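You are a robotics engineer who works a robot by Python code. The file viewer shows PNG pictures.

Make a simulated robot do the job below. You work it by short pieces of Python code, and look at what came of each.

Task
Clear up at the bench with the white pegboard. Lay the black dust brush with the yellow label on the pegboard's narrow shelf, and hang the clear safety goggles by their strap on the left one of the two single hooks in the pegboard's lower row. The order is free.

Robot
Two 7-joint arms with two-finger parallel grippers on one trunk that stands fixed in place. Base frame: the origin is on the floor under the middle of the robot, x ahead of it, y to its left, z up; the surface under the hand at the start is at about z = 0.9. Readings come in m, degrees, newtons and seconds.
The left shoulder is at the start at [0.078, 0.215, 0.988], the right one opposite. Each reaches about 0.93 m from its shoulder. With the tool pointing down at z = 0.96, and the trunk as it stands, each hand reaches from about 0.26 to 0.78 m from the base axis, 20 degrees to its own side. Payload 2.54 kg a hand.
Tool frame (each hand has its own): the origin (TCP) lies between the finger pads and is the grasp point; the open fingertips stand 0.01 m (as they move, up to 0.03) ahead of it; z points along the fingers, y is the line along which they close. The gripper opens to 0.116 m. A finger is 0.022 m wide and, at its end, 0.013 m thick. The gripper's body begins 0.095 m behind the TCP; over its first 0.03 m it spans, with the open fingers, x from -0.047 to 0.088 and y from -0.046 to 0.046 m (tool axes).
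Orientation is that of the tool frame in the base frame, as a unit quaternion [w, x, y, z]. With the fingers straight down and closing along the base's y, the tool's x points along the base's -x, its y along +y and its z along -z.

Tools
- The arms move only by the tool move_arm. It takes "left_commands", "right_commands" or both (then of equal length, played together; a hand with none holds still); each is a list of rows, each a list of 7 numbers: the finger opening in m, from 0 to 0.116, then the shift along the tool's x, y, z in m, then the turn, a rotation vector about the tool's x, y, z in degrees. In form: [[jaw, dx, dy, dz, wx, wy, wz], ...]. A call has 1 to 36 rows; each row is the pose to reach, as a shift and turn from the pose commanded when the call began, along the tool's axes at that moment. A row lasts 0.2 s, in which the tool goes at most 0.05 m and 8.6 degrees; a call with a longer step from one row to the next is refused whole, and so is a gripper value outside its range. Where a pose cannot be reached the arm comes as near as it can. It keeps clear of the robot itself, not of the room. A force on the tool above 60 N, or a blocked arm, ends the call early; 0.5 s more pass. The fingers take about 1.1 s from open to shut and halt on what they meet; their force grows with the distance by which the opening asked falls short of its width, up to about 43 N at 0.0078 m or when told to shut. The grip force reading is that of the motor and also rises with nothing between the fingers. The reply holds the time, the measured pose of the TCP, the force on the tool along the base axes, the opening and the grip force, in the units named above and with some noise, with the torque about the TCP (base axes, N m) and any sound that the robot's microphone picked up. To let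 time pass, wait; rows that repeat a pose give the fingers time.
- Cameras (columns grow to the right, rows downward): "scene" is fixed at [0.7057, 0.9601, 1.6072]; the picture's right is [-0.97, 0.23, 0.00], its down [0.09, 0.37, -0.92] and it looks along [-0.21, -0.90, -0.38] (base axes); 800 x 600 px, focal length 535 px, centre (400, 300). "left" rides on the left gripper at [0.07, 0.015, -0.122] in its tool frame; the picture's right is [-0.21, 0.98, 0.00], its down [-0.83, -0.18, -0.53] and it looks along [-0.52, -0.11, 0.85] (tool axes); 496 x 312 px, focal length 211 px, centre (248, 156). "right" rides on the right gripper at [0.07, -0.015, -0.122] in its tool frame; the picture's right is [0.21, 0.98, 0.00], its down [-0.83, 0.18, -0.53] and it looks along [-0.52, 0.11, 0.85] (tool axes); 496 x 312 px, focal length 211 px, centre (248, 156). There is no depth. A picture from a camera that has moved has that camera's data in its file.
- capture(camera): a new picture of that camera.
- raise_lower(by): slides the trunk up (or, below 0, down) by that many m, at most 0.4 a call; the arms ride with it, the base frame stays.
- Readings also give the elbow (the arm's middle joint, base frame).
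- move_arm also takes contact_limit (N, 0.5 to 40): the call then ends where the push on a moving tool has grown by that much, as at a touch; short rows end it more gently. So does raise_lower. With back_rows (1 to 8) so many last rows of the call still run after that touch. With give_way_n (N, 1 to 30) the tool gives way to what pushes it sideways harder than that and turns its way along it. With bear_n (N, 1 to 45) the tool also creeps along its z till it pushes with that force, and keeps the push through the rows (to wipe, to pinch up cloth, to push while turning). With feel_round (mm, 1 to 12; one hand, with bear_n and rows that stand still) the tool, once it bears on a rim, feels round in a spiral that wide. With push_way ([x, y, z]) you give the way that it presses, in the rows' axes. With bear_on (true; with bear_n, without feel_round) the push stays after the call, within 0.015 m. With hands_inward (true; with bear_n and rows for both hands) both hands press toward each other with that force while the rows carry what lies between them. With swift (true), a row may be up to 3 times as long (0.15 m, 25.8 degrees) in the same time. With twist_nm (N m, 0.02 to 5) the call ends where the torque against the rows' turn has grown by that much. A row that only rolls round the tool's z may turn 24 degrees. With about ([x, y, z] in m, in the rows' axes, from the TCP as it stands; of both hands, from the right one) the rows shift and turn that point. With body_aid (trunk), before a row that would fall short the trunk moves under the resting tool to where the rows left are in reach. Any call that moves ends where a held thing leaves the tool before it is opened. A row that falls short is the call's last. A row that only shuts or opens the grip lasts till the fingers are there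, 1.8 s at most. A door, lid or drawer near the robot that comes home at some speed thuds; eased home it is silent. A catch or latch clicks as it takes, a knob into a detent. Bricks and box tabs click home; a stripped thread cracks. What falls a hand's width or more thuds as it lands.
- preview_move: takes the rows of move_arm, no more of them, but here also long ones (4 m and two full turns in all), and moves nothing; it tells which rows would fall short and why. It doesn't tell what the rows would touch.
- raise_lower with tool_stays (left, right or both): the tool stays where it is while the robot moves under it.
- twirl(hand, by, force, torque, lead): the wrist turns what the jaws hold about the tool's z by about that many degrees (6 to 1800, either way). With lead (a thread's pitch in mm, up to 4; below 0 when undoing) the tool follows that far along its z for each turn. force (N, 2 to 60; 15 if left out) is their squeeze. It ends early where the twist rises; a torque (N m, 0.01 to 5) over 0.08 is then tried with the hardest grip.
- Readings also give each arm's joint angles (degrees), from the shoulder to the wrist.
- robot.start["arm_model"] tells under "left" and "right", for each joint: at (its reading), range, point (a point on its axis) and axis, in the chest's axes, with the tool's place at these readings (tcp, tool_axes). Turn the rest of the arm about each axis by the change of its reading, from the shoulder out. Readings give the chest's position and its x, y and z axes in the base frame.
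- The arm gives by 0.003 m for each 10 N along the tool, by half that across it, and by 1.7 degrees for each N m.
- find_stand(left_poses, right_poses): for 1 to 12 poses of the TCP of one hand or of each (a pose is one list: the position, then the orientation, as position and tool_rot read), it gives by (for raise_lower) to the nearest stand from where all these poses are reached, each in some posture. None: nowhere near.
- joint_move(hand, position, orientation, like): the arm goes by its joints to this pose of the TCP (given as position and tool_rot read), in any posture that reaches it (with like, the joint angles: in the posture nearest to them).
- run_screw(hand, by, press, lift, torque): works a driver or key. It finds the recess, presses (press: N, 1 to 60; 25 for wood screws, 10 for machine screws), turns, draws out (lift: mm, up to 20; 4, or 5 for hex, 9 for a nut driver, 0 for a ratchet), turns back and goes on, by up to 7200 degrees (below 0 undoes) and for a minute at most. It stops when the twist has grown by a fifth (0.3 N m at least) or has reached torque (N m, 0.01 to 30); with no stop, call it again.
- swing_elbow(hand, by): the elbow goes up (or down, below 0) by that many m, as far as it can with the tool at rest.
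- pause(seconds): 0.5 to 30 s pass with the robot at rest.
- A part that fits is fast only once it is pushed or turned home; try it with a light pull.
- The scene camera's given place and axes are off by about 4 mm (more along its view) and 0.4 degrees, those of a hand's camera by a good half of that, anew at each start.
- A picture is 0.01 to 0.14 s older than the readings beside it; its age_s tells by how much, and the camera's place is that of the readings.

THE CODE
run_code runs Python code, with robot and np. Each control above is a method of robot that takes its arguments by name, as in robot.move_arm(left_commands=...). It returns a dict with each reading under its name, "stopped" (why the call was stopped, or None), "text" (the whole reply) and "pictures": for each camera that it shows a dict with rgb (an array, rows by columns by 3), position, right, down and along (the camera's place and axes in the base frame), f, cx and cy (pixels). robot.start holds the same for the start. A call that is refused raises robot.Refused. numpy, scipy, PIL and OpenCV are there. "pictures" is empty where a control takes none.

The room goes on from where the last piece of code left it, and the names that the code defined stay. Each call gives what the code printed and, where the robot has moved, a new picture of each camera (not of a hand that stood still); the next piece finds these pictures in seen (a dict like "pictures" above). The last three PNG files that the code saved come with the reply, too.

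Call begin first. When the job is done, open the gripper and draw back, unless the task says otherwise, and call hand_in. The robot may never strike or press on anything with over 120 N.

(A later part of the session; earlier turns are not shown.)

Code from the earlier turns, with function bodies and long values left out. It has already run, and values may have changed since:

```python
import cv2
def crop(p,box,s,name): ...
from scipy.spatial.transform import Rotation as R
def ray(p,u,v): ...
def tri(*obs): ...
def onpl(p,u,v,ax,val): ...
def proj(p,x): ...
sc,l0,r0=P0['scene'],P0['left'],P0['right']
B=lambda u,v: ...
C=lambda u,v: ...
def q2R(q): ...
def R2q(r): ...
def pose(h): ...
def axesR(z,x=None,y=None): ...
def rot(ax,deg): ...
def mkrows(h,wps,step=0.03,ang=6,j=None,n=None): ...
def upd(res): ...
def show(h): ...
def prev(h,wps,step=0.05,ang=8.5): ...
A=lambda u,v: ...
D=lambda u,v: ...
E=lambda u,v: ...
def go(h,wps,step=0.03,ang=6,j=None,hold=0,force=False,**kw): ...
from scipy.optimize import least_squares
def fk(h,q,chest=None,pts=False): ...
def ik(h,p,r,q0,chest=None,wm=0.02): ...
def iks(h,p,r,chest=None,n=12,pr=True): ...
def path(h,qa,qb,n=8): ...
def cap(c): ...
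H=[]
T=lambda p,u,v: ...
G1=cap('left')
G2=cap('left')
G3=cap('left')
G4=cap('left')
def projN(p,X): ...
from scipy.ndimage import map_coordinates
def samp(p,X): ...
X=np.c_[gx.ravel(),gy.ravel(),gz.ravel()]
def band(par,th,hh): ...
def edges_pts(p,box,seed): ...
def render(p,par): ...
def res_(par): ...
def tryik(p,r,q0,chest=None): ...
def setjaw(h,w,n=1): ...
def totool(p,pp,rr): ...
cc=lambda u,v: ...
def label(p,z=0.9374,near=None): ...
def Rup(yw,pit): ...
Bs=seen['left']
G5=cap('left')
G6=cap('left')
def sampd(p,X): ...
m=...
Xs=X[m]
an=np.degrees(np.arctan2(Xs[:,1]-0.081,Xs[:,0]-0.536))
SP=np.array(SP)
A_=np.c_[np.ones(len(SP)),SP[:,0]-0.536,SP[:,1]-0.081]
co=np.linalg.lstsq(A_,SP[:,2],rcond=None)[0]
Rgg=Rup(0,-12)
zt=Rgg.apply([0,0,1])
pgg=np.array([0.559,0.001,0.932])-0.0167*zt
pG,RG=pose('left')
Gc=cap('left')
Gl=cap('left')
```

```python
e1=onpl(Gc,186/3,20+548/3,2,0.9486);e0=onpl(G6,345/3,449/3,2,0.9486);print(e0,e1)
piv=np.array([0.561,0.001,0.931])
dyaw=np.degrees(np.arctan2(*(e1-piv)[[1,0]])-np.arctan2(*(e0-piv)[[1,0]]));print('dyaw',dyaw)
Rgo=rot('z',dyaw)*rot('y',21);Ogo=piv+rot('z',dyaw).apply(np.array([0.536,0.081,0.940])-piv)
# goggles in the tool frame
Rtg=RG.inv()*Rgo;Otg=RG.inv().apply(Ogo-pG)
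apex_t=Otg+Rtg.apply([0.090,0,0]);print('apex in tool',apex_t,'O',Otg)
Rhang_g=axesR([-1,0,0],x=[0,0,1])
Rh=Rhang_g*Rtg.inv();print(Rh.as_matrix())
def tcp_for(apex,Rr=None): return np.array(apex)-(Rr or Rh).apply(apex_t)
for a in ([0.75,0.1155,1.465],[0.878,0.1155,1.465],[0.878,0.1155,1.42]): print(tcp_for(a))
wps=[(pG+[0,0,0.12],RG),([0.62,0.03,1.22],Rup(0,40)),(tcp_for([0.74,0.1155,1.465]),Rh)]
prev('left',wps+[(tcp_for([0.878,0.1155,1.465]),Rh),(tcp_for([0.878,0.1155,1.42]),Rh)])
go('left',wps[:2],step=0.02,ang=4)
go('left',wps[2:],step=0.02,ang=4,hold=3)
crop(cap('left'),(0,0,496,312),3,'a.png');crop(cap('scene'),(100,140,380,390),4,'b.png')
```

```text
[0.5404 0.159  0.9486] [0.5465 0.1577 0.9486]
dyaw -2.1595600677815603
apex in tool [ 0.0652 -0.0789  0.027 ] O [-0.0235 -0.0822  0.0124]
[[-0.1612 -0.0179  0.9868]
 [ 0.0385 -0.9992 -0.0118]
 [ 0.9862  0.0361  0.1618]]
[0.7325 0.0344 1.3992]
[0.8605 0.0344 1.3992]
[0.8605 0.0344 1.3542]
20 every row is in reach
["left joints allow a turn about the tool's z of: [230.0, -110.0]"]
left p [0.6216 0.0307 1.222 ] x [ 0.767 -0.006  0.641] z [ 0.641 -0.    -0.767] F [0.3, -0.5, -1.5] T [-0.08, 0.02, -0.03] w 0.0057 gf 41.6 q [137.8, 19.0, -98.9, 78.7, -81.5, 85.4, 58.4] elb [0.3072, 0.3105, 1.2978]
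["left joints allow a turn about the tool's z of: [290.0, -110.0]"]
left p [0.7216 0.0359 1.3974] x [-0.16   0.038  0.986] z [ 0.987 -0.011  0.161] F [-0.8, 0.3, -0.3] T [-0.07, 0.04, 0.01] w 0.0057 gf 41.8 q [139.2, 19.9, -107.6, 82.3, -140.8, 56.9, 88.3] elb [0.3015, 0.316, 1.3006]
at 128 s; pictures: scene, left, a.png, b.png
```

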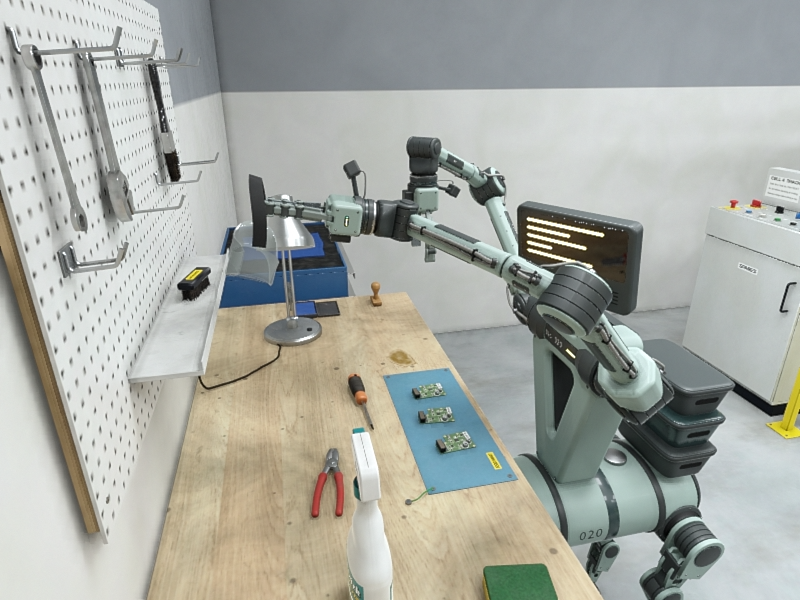

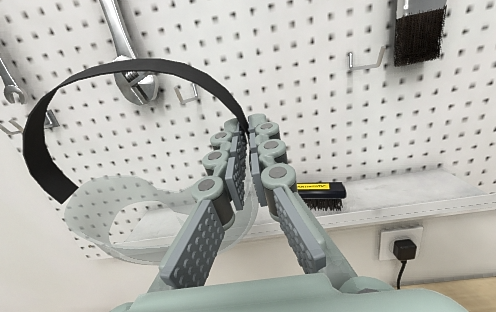

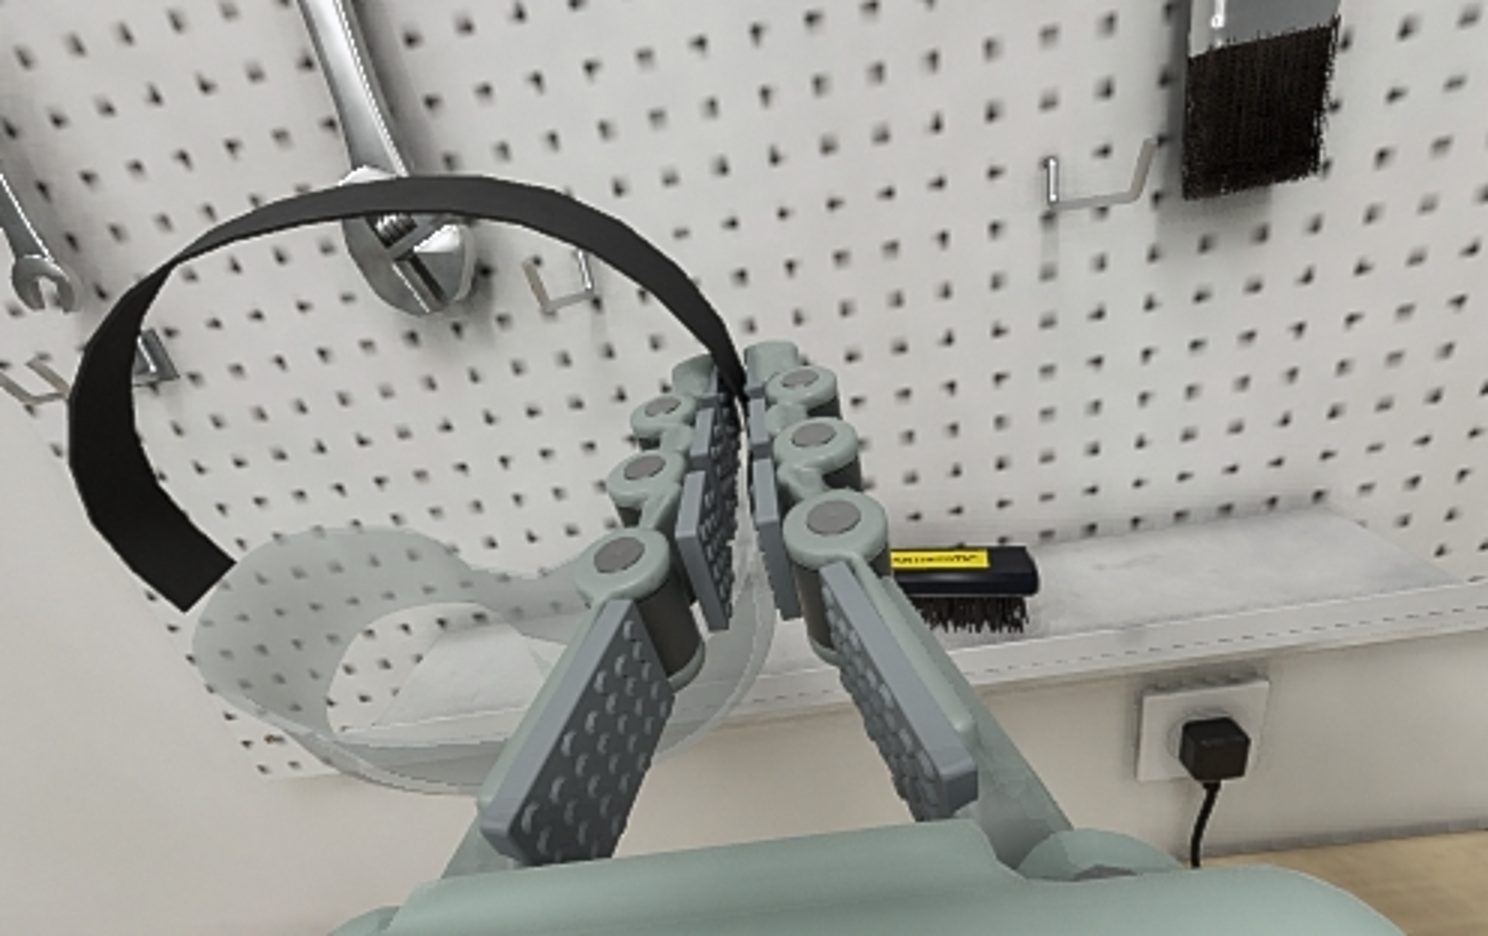

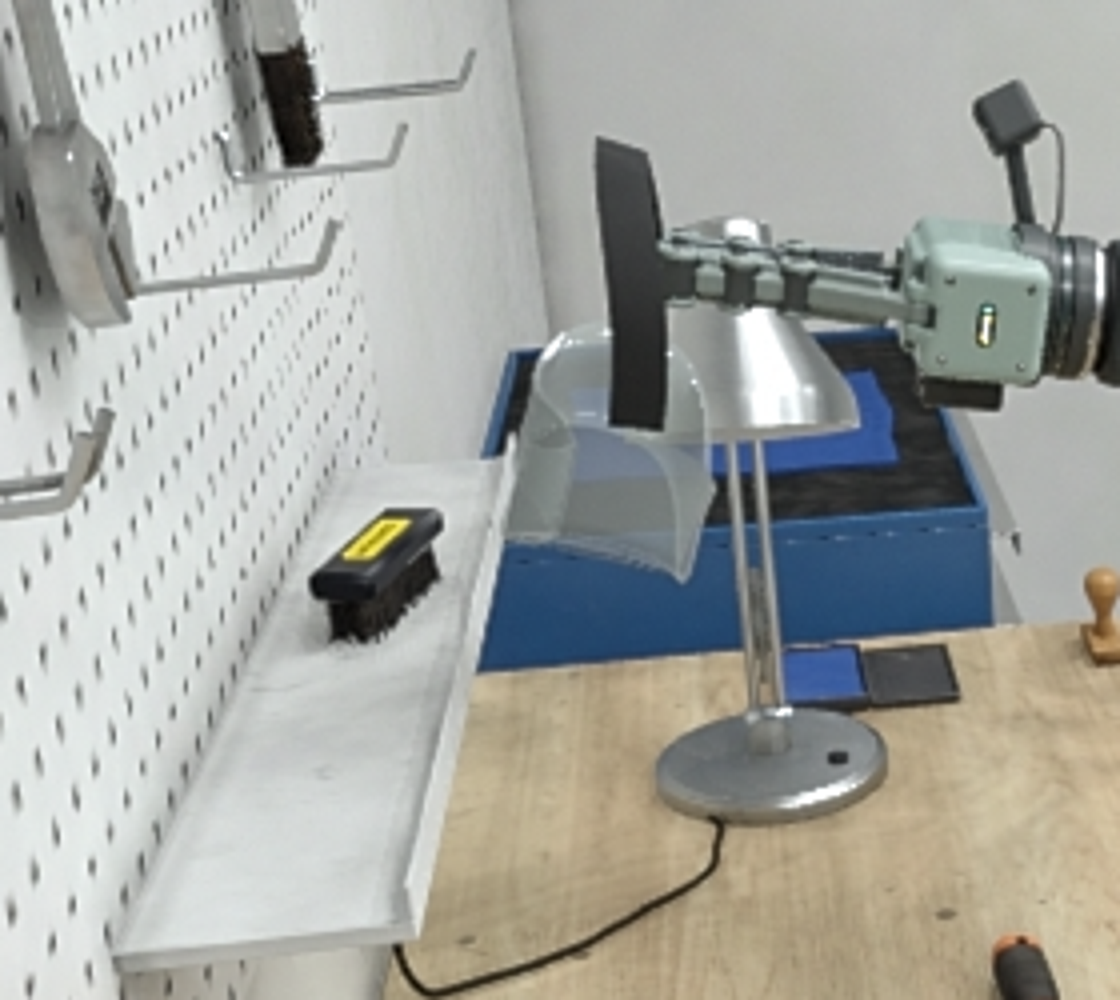

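```python
Hh=seen['left'];sh=seen['scene']
b4=lambda u,v:(100+u/4,140+v/4)
print('hook tip again',tri(T(Hh,528,264),T(H[0],508,436),T(H[1],1016,317),T(H[2],707,802)),'bend',tri(T(Hh,548,306),T(H[0],510,396),T(H[2],706,746),T(H[1],1003,269)))
print('wrench',tri(T(Hh,425,314),T(H[0],700,364),T(H[1],1143,236)))
kp=[((0.8408,0.1154,1.4374),b4(335,222)),((0.8512,0.1156,1.4204),b4(320,268)),((0.825,0.2705,1.242),(607/3,1083/3)),((0.8729,-0.0356,1.2645),b4(377,535)),
    ((0.5289,0.2415,0.9011),B(474,608)[1:]),((0.5438,0.2712,0.9006),B(456,668)[1:]),((0.3554,0.3466,0.9374),B(944,657)[1:]),((0.5545,0.0217,0.903),B(333,318)[1:]),((0.829,-0.2733,1.242),(686/3,745/3))]
def scam(x,p=sc):
    r=R.from_rotvec(x[3:6]);return dict(p,position=np.array(sc['position'])+x[:3],right=r.apply(sc['right']),down=r.apply(sc['down']),along=r.apply(sc['along']))
f=lambda x:np.r_[np.concatenate([proj(scam(x),P_)-uv for P_,uv in kp]),x[:3]/0.005,x[3:]/0.008]
s=least_squares(f,np.zeros(6));xs=s.x;print(xs,s.fun.round(1))
scc=scam(xs)
for nm,uv,y in [('apex far',(597,137),0.116),('apex near',(647,152),0.116),('lens near corner',(684,584),0.116),('lens near max',(714,487),0.17),('lens far',(506,535),0.10),('lens far',(506,535),0.14),('strap end',(611,425),0.193),('strap end',(665,431),0.193)]:
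    print(nm,onpl(scc,*b4(*uv),1,y))
p_,r_=pose('left');print('apex model',p_+r_.apply(apex_t),'O',p_+r_.apply(Otg))
```

```text
hook tip again (array([0.8419, 0.1153, 1.4384]), [0.0024, 0.0012, 0.0014, 0.0002]) bend (array([0.852 , 0.1156, 1.4212]), [0.0022, 0.0008, 0.0001, 0.0016])
wrench (array([0.9001, 0.1917, 1.4228]), [0.0028, 0.0019, 0.001])
[-0.0035 -0.0013 -0.0069  0.0048 -0.0057  0.0135] [ 1.1  0.6 -0.7  0.8  1.3 -0.6 -1.2 -0.  -0.2  0.6 -0.1 -0.3  0.3 -0.3 -0.6  0.7 -0.4 -1.4 -0.7 -0.3 -1.4  0.6 -0.7  1.7]
apex far [0.745  0.116  1.4656]
apex near [0.7274 0.116  1.4593]
lens near corner [0.7304 0.116  1.2846]
lens near max [0.7139 0.17   1.3427]
lens far [0.7988 0.1    1.306 ]
lens far [0.7943 0.14   1.3197]
strap end [0.7474 0.193  1.3763]
strap end [0.7289 0.193  1.3727]
apex model [0.7391 0.1169 1.4633] O [0.739  0.117  1.3733]
at 128 s; pictures: none, as the robot has not moved
```

```python
apex_t=apex_t+r_.inv().apply([-0.002,0,0])
Rh7=rot('y',7)*Rh
prev('left',[(tcp_for([0.81,0.1155,1.458],Rh7),Rh7),(tcp_for([0.862,0.1155,1.458],Rh7),Rh7),(tcp_for([0.872,0.1155,1.435],Rh7),Rh7),(tcp_for([0.872,0.1155,1.418],Rh7),Rh7)],step=0.015)
go('left',[(tcp_for([0.815,0.1155,1.458],Rh7),Rh7)],step=0.01,ang=2,hold=3)
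def look():
    p_,r_=pose('left');print('apex',p_+r_.apply(apex_t))
    global Hl,sl
    Hl=cap('left');sl=cap('scene')
    crop(Hl,(0,0,330,280),4,'a.png');crop(sl,(90,150,290,390),5,'b.png')
look()
```

```text
13 every row is in reach
["left joints allow a turn about the tool's z of: [260.0, -120.0]"]
left p [0.7906 0.0328 1.3954] x [-0.042  0.037  0.998] z [ 0.999 -0.011  0.043] F [0.1, -0.2, -0.9] T [-0.09, 0.0, -0.02] w 0.0057 gf 42.0 q [134.3, 12.2, -107.3, 62.4, -129.2, 49.1, 74.9] elb [0.3293, 0.2716, 1.2836]
apex [0.8138 0.1138 1.459 ]
at 130 s; pictures: scene, left, a.png, b.png
```

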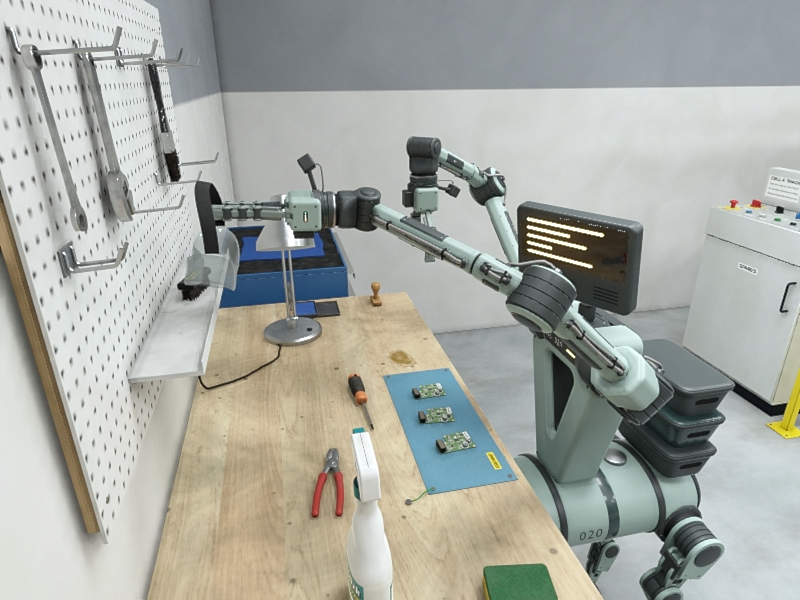

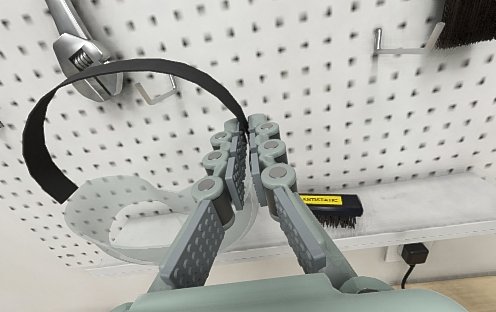

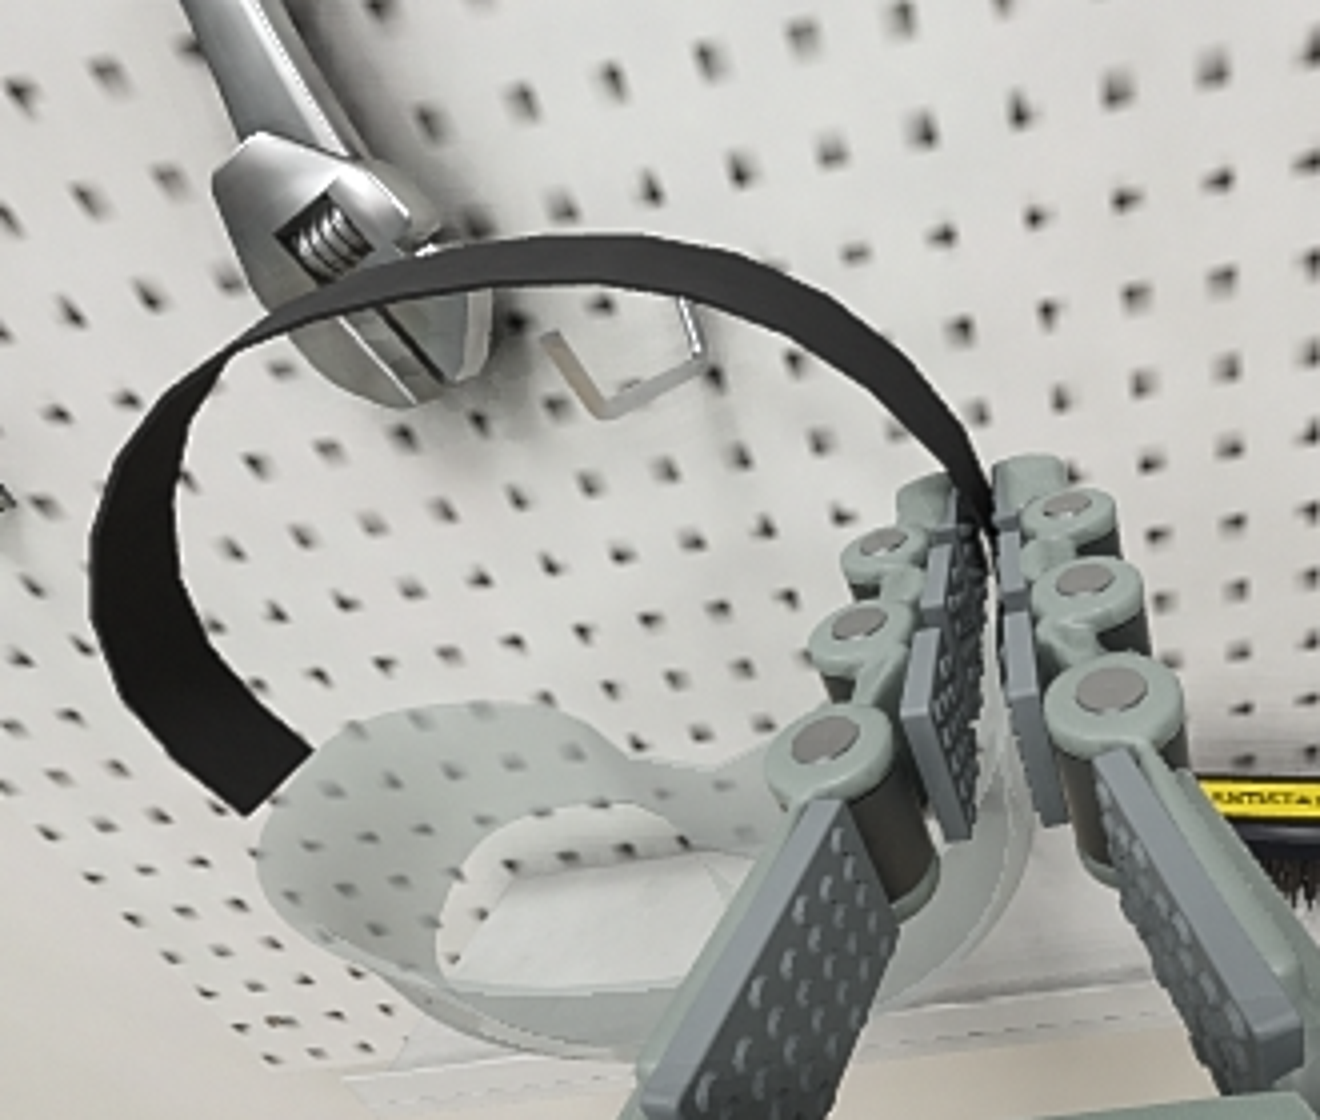

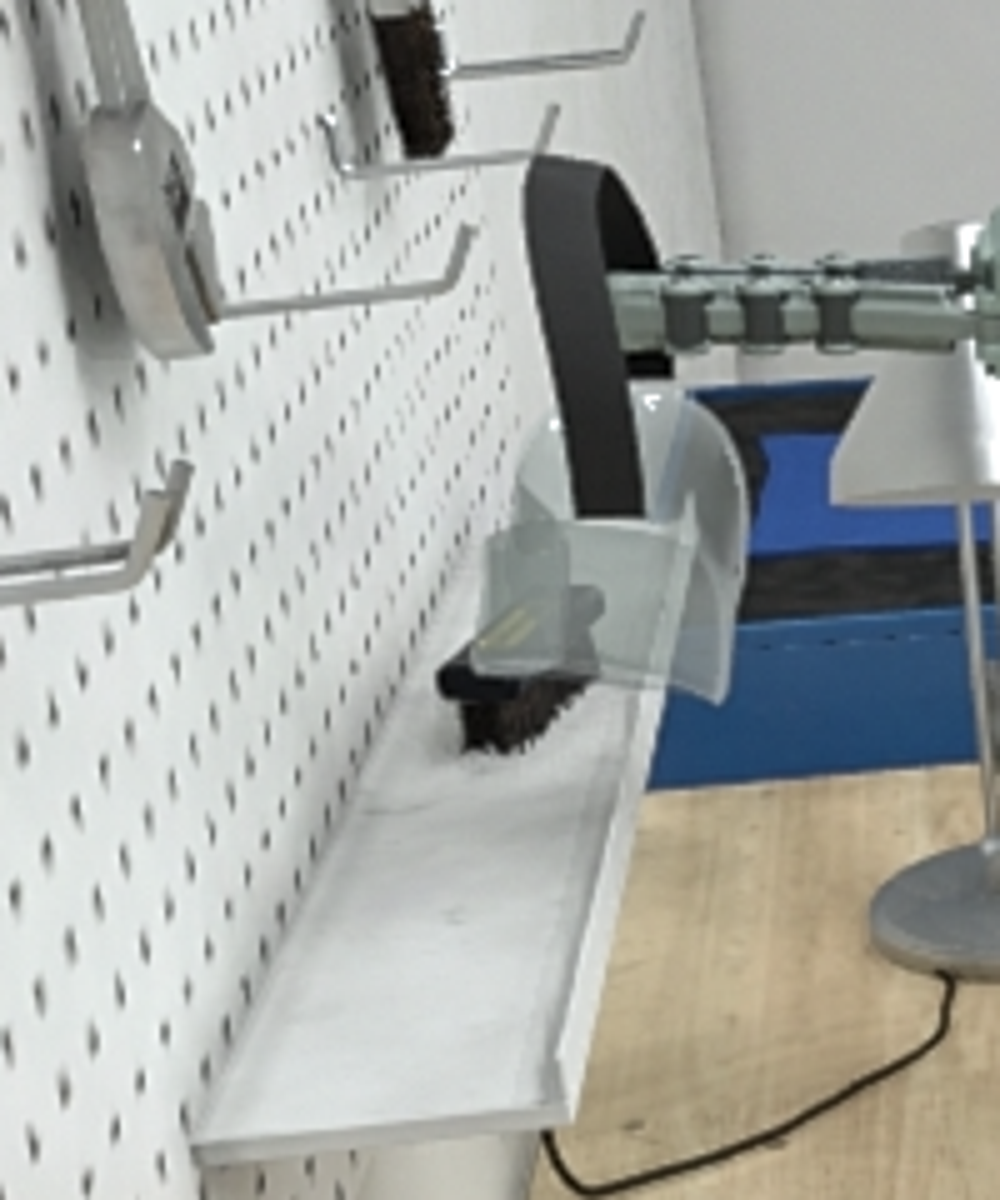

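```python
b5=lambda u,v:(90+u/5,150+v/5)
for nm,uv,y in [('apex far',(535,155),0.114),('apex near',(606,166),0.114),('tip',(467,229),0.1155),('lens low',(720,705),0.114),('lens far',(472,660),0.15),('wrench front',(218,310),0.17)]: print(nm,onpl(scc,*b5(*uv),1,y))
go('left',[(tcp_for([0.860,0.1155,1.456],Rh7),Rh7)],step=0.004,contact_limit=3)
go('left',[(tcp_for([0.868,0.1155,1.438],Rh7),Rh7)],step=0.003,hold=2,contact_limit=3)
look()
```

```text
apex far [0.8208 0.114  1.4585]
apex near [0.8012 0.114  1.4544]
tip [0.8427 0.1155 1.438 ]
lens low [0.7893 0.114  1.2804]
lens far [0.8553 0.15   1.3151]
wrench front [0.9014 0.17   1.4295]
["left joints allow a turn about the tool's z of: [250.0, -130.0]"]
left p [0.8361 0.0355 1.3942] x [-0.041  0.04   0.998] z [ 0.999 -0.011  0.041] F [-0.9, 0.2, -1.4] T [-0.05, 0.03, 0.0] w 0.0057 gf 41.8 q [129.4, 6.8, -106.4, 48.1, -126.7, 43.0, 67.9] elb [0.3537, 0.2359, 1.2657]
["left joints allow a turn about the tool's z of: [250.0, -120.0]"]
left p [0.8454 0.0329 1.3752] x [-0.042  0.04   0.998] z [ 0.999 -0.01   0.043] F [-0.7, 0.3, 0.5] T [-0.05, 0.03, -0.03] w 0.0057 gf 41.4 q [128.5, 6.9, -108.6, 49.3, -128.6, 42.1, 71.6] elb [0.3572, 0.2405, 1.2616]
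apex [0.8686 0.1141 1.4386]
at 136 s; pictures: scene, left, a.png, b.png
```

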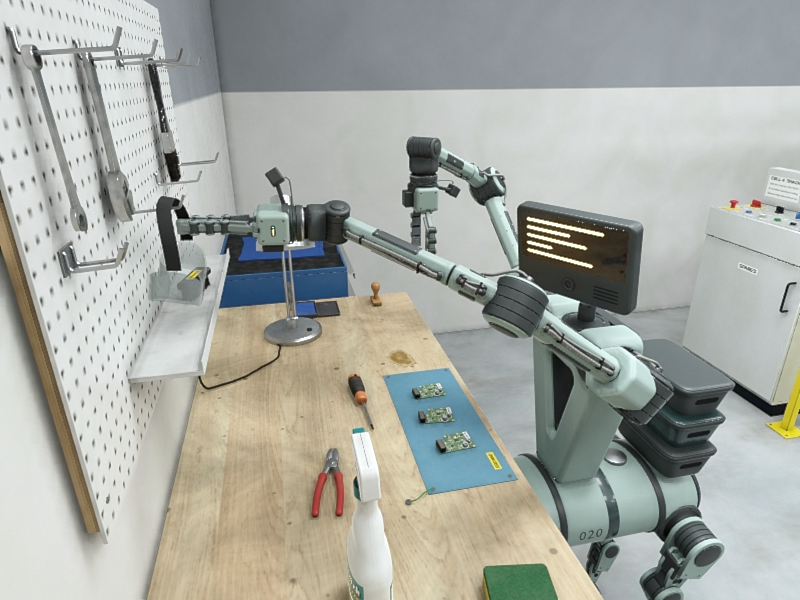

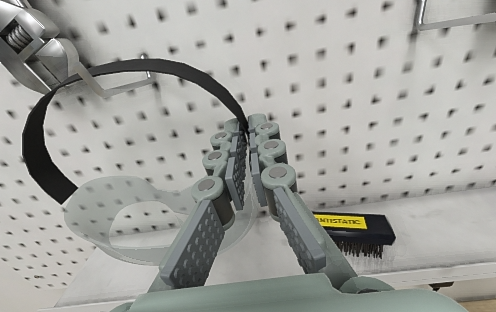

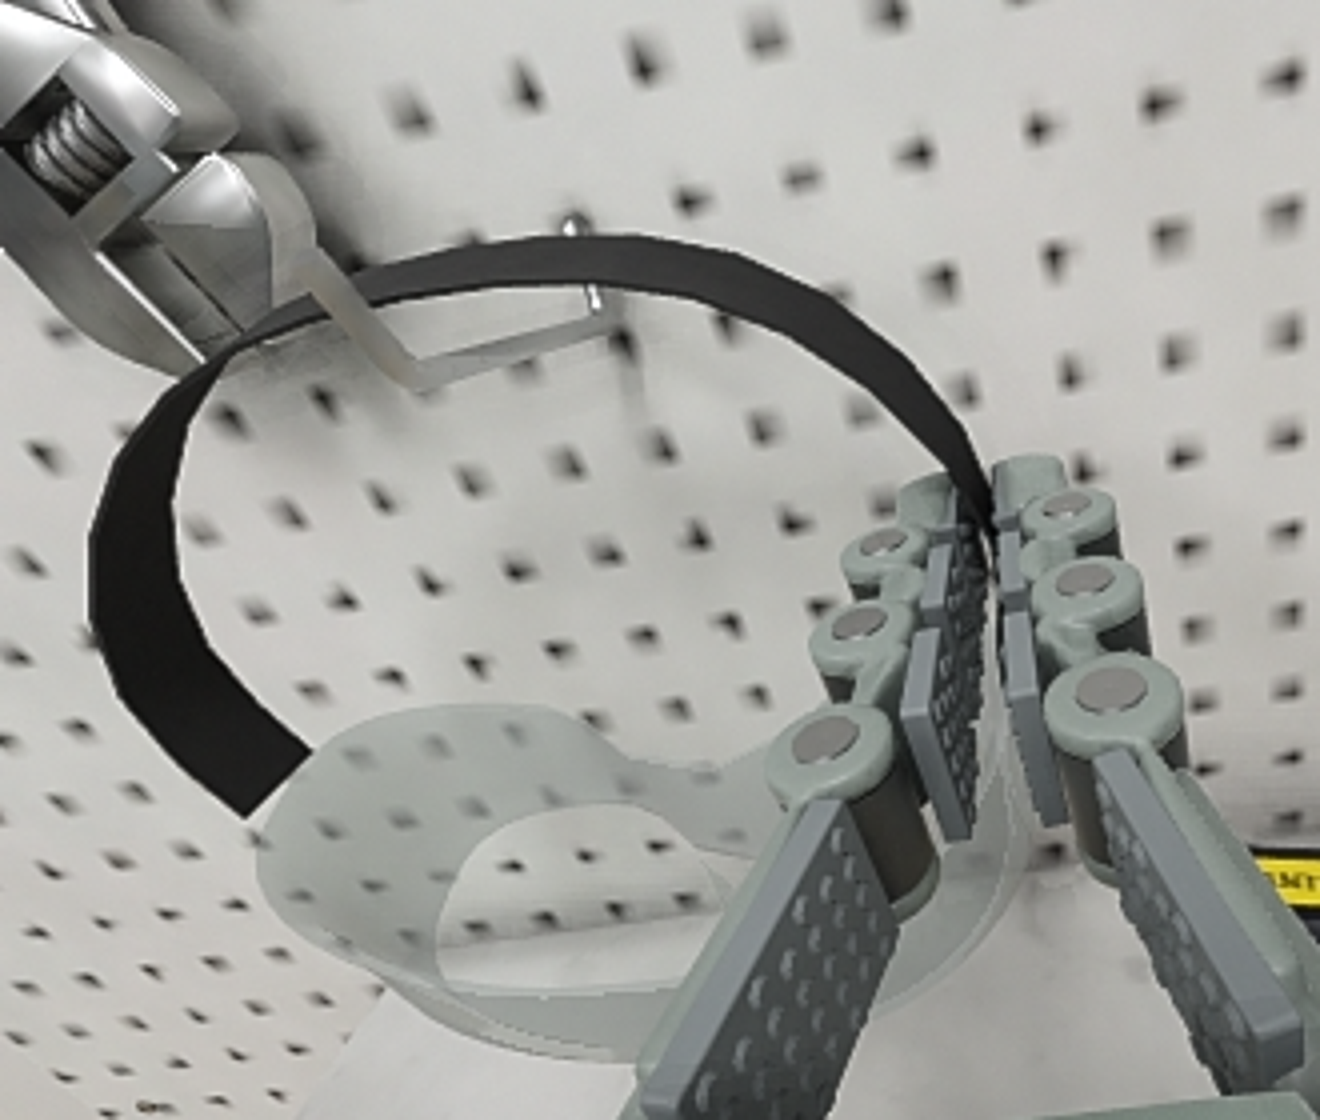

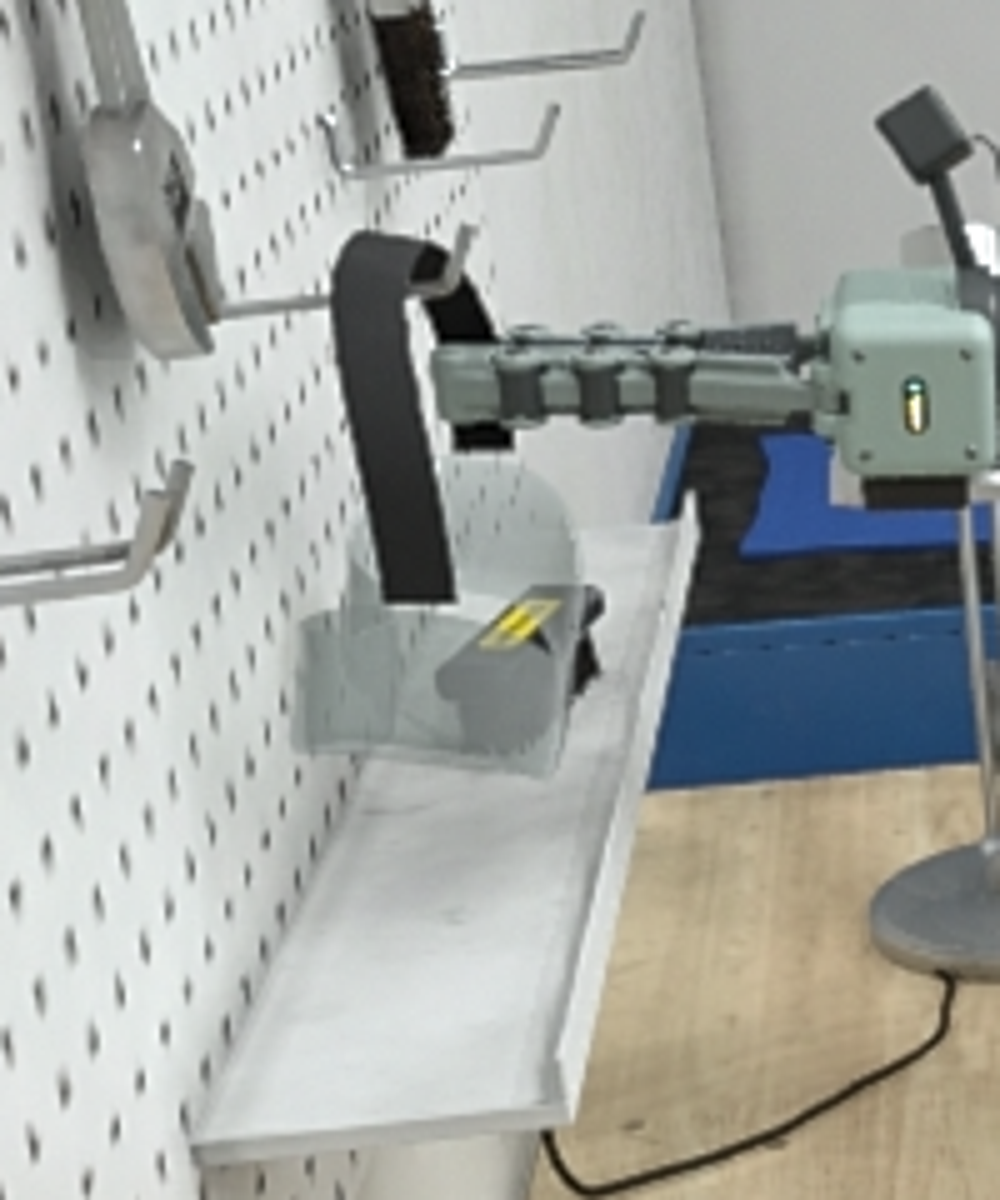

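```python
for nm,uv,y in [('apex far',(356,232),0.114),('apex near',(430,242),0.114),('lens low',(552,778),0.114),('lens far',(294,740),0.15)]: print(nm,onpl(scc,*b5(*uv),1,y))
upd(robot.pause(seconds=1));show('left')
go('left',[(tcp_for([0.873,0.116,1.431],Rh7),Rh7)],step=0.002,contact_limit=2.5)
go('left',[(tcp_for([0.873,0.116,1.420],Rh7),Rh7)],step=0.0008,contact_limit=1.5)
upd(robot.pause(seconds=1));show('left')
look()
```

```text
apex far [0.8739 0.114  1.4383]
apex near [0.8539 0.114  1.4344]
lens low [0.8441 0.114  1.2601]
lens far [0.9092 0.15   1.294 ]
left p [0.8454 0.0329 1.3752] x [-0.041  0.04   0.998] z [ 0.999 -0.011  0.041] F [0.0, -0.3, -1.6] T [-0.05, 0.07, -0.01] w 0.0057 gf 41.9 q [128.5, 6.9, -108.6, 49.3, -128.6, 42.1, 71.7] elb [0.3572, 0.2405, 1.2616]
["left joints allow a turn about the tool's z of: [250.0, -120.0]"]
left p [0.849  0.0357 1.3686] x [-0.044  0.037  0.998] z [ 0.999 -0.008  0.044] F [-0.1, 1.5, 0.1] T [0.05, 0.0, -0.02] w 0.0057 gf 41.7 q [127.8, 7.2, -108.9, 49.7, -129.8, 41.6, 72.6] elb [0.3585, 0.2401, 1.2583]
STOPPED stopped in row 5 (left hand): the force on the tool changed by as much as was asked; the commanded pose now lies on the row's line, as far along as the tool got
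["left joints allow a turn about the tool's z of: [250.0, -120.0]", "stopped in row 5 (left hand): the force on the tool changed by as much as was asked; the commanded pose now lies on the row's line, as far along as the tool got"]
left p [0.85   0.0361 1.3651] x [-0.041  0.034  0.999] z [ 0.999 -0.013  0.041] F [-0.6, -1.2, 1.8] T [0.11, -0.05, 0.05] w 0.0057 gf 41.5 q [127.7, 7.1, -108.8, 49.4, -129.5, 41.5, 72.0] elb [0.3592, 0.2416, 1.2547]
left p [0.8503 0.0353 1.3668] x [-0.039  0.034  0.999] z [ 0.999 -0.013  0.04 ] F [-0.2, -0.5, 1.7] T [0.16, -0.01, -0.03] w 0.0057 gf 41.3 q [127.7, 7.2, -108.7, 49.5, -129.4, 41.4, 71.9] elb [0.3588, 0.2414, 1.2586]
apex [0.8739 0.116  1.4306]
at 140 s; pictures: scene, left, a.png, b.png
```

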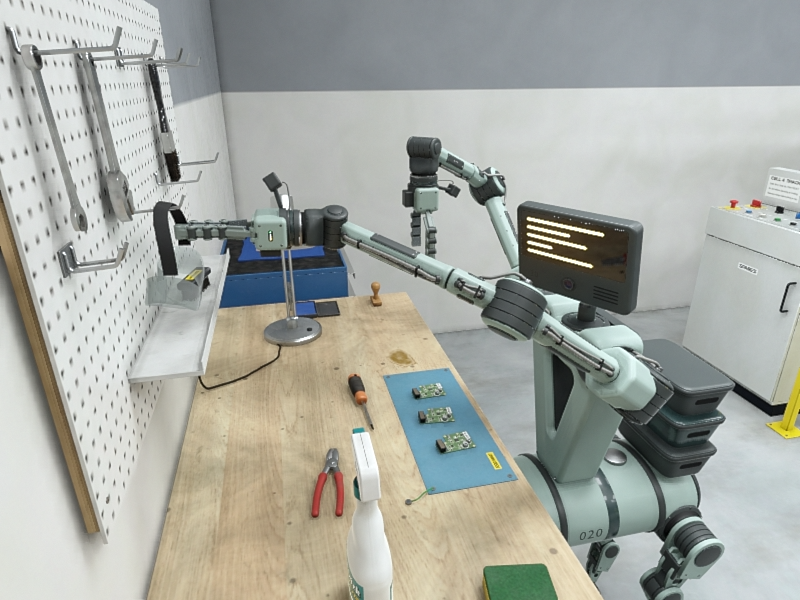

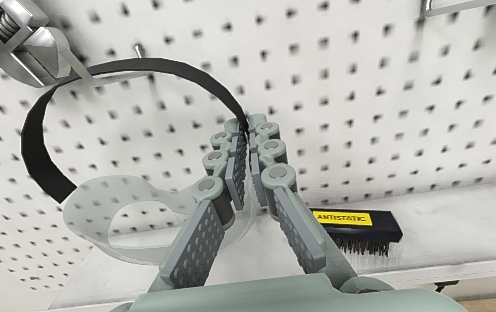

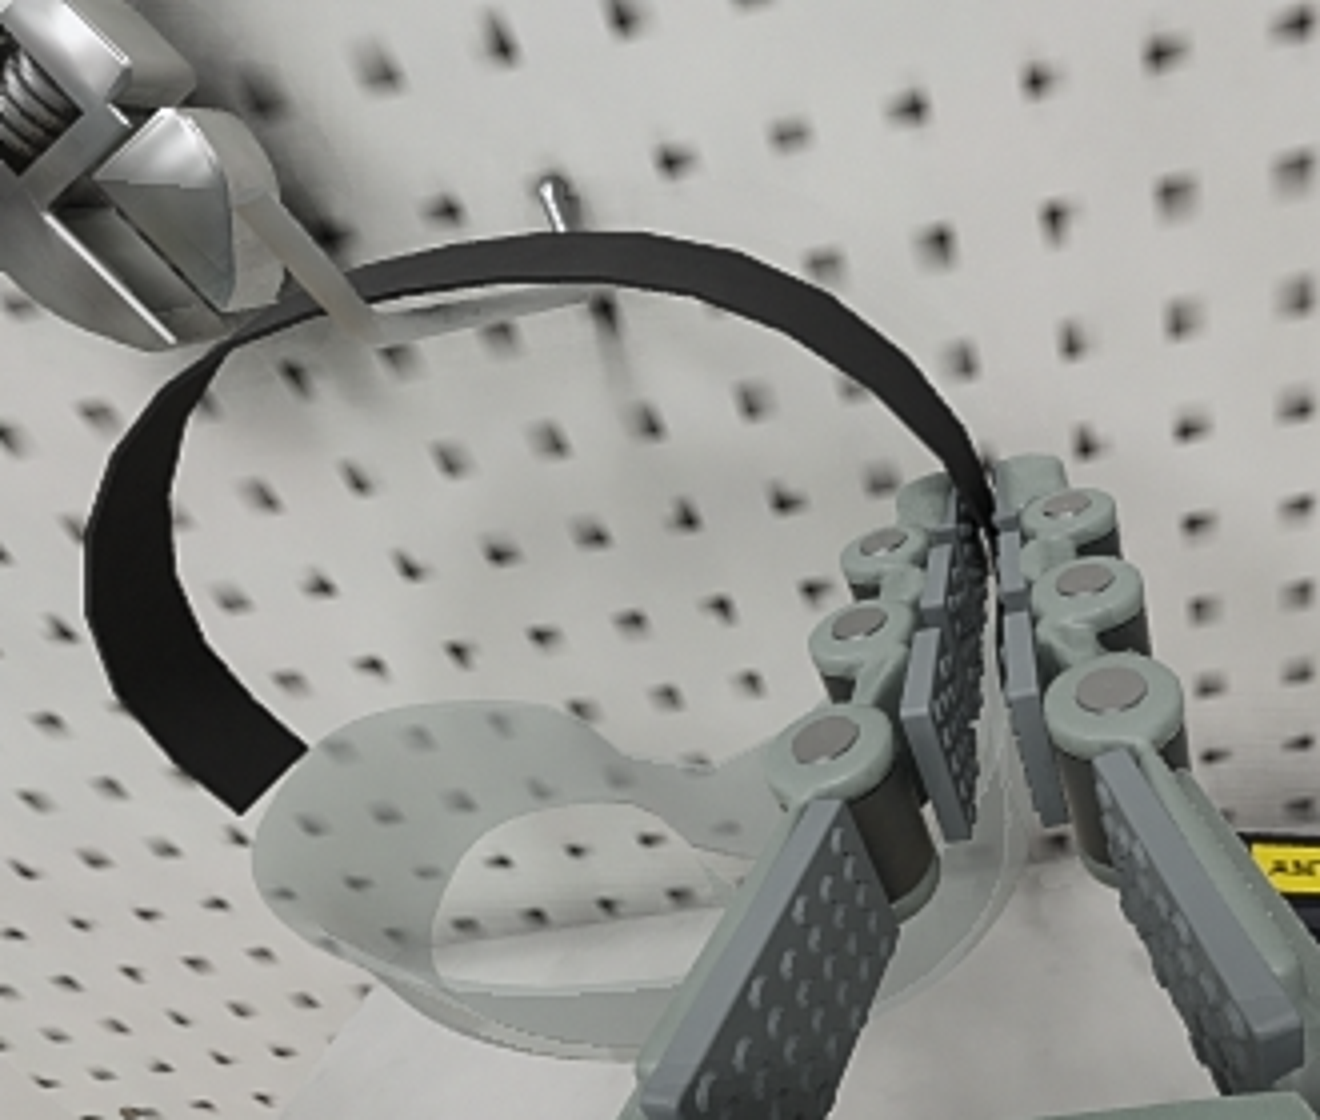

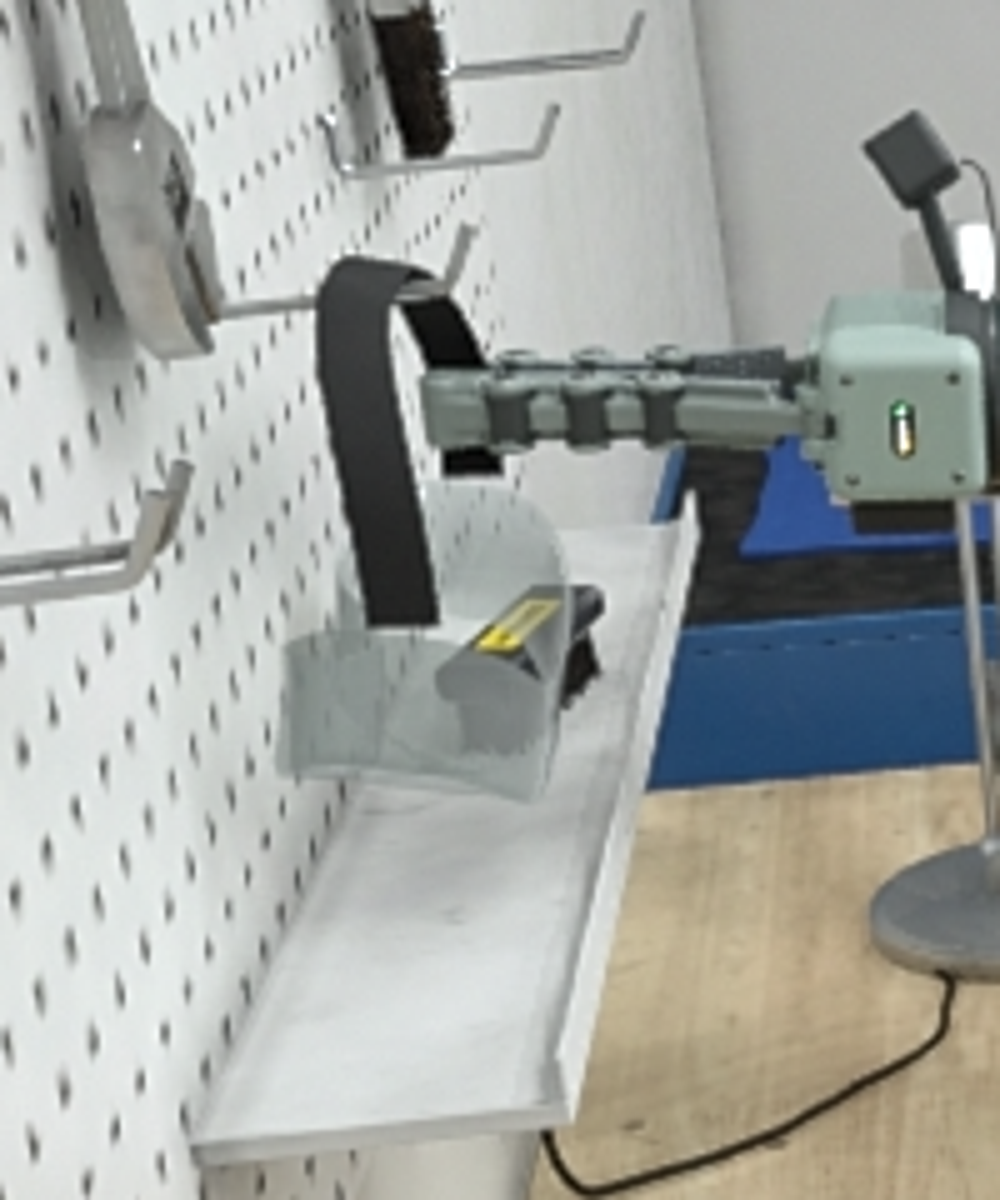

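```python
setjaw('left',0.012,3)
setjaw('left',0.028,3)
r=upd(robot.pause(seconds=1.5));show('left');print([l for l in r['text'].split('\n') if not l.startswith(('left_','right_'))])
look()
```

```text
jaw 0.0122 gf 0.2 F [-0.5, -0.1, -0.9] None
jaw 0.0281 gf 0.2 F [-0.3, -0.2, 0.1] None
left p [0.8491 0.0357 1.3653] x [-0.037  0.043  0.998] z [ 0.999 -0.011  0.037] F [0.1, -0.1, 0.6] T [-0.01, 0.01, 0.02] w 0.0281 gf 0.0 q [127.7, 7.3, -108.6, 49.6, -129.4, 41.6, 72.3] elb [0.3613, 0.2424, 1.2562]
['time_s: 144.1', 'trunk travel left (down, up): [-0.286, 0.003]', 'chest position: [0.0491, 0.0006, 1.0496]', 'chest axes: [[1.0, 0.0, 0.0], [0.0, 1.0, 0.0], [0.0, 0.0, 1.0]]']
apex [0.8727 0.117  1.4283]
at 144 s; pictures: scene, left, a.png, b.png
```

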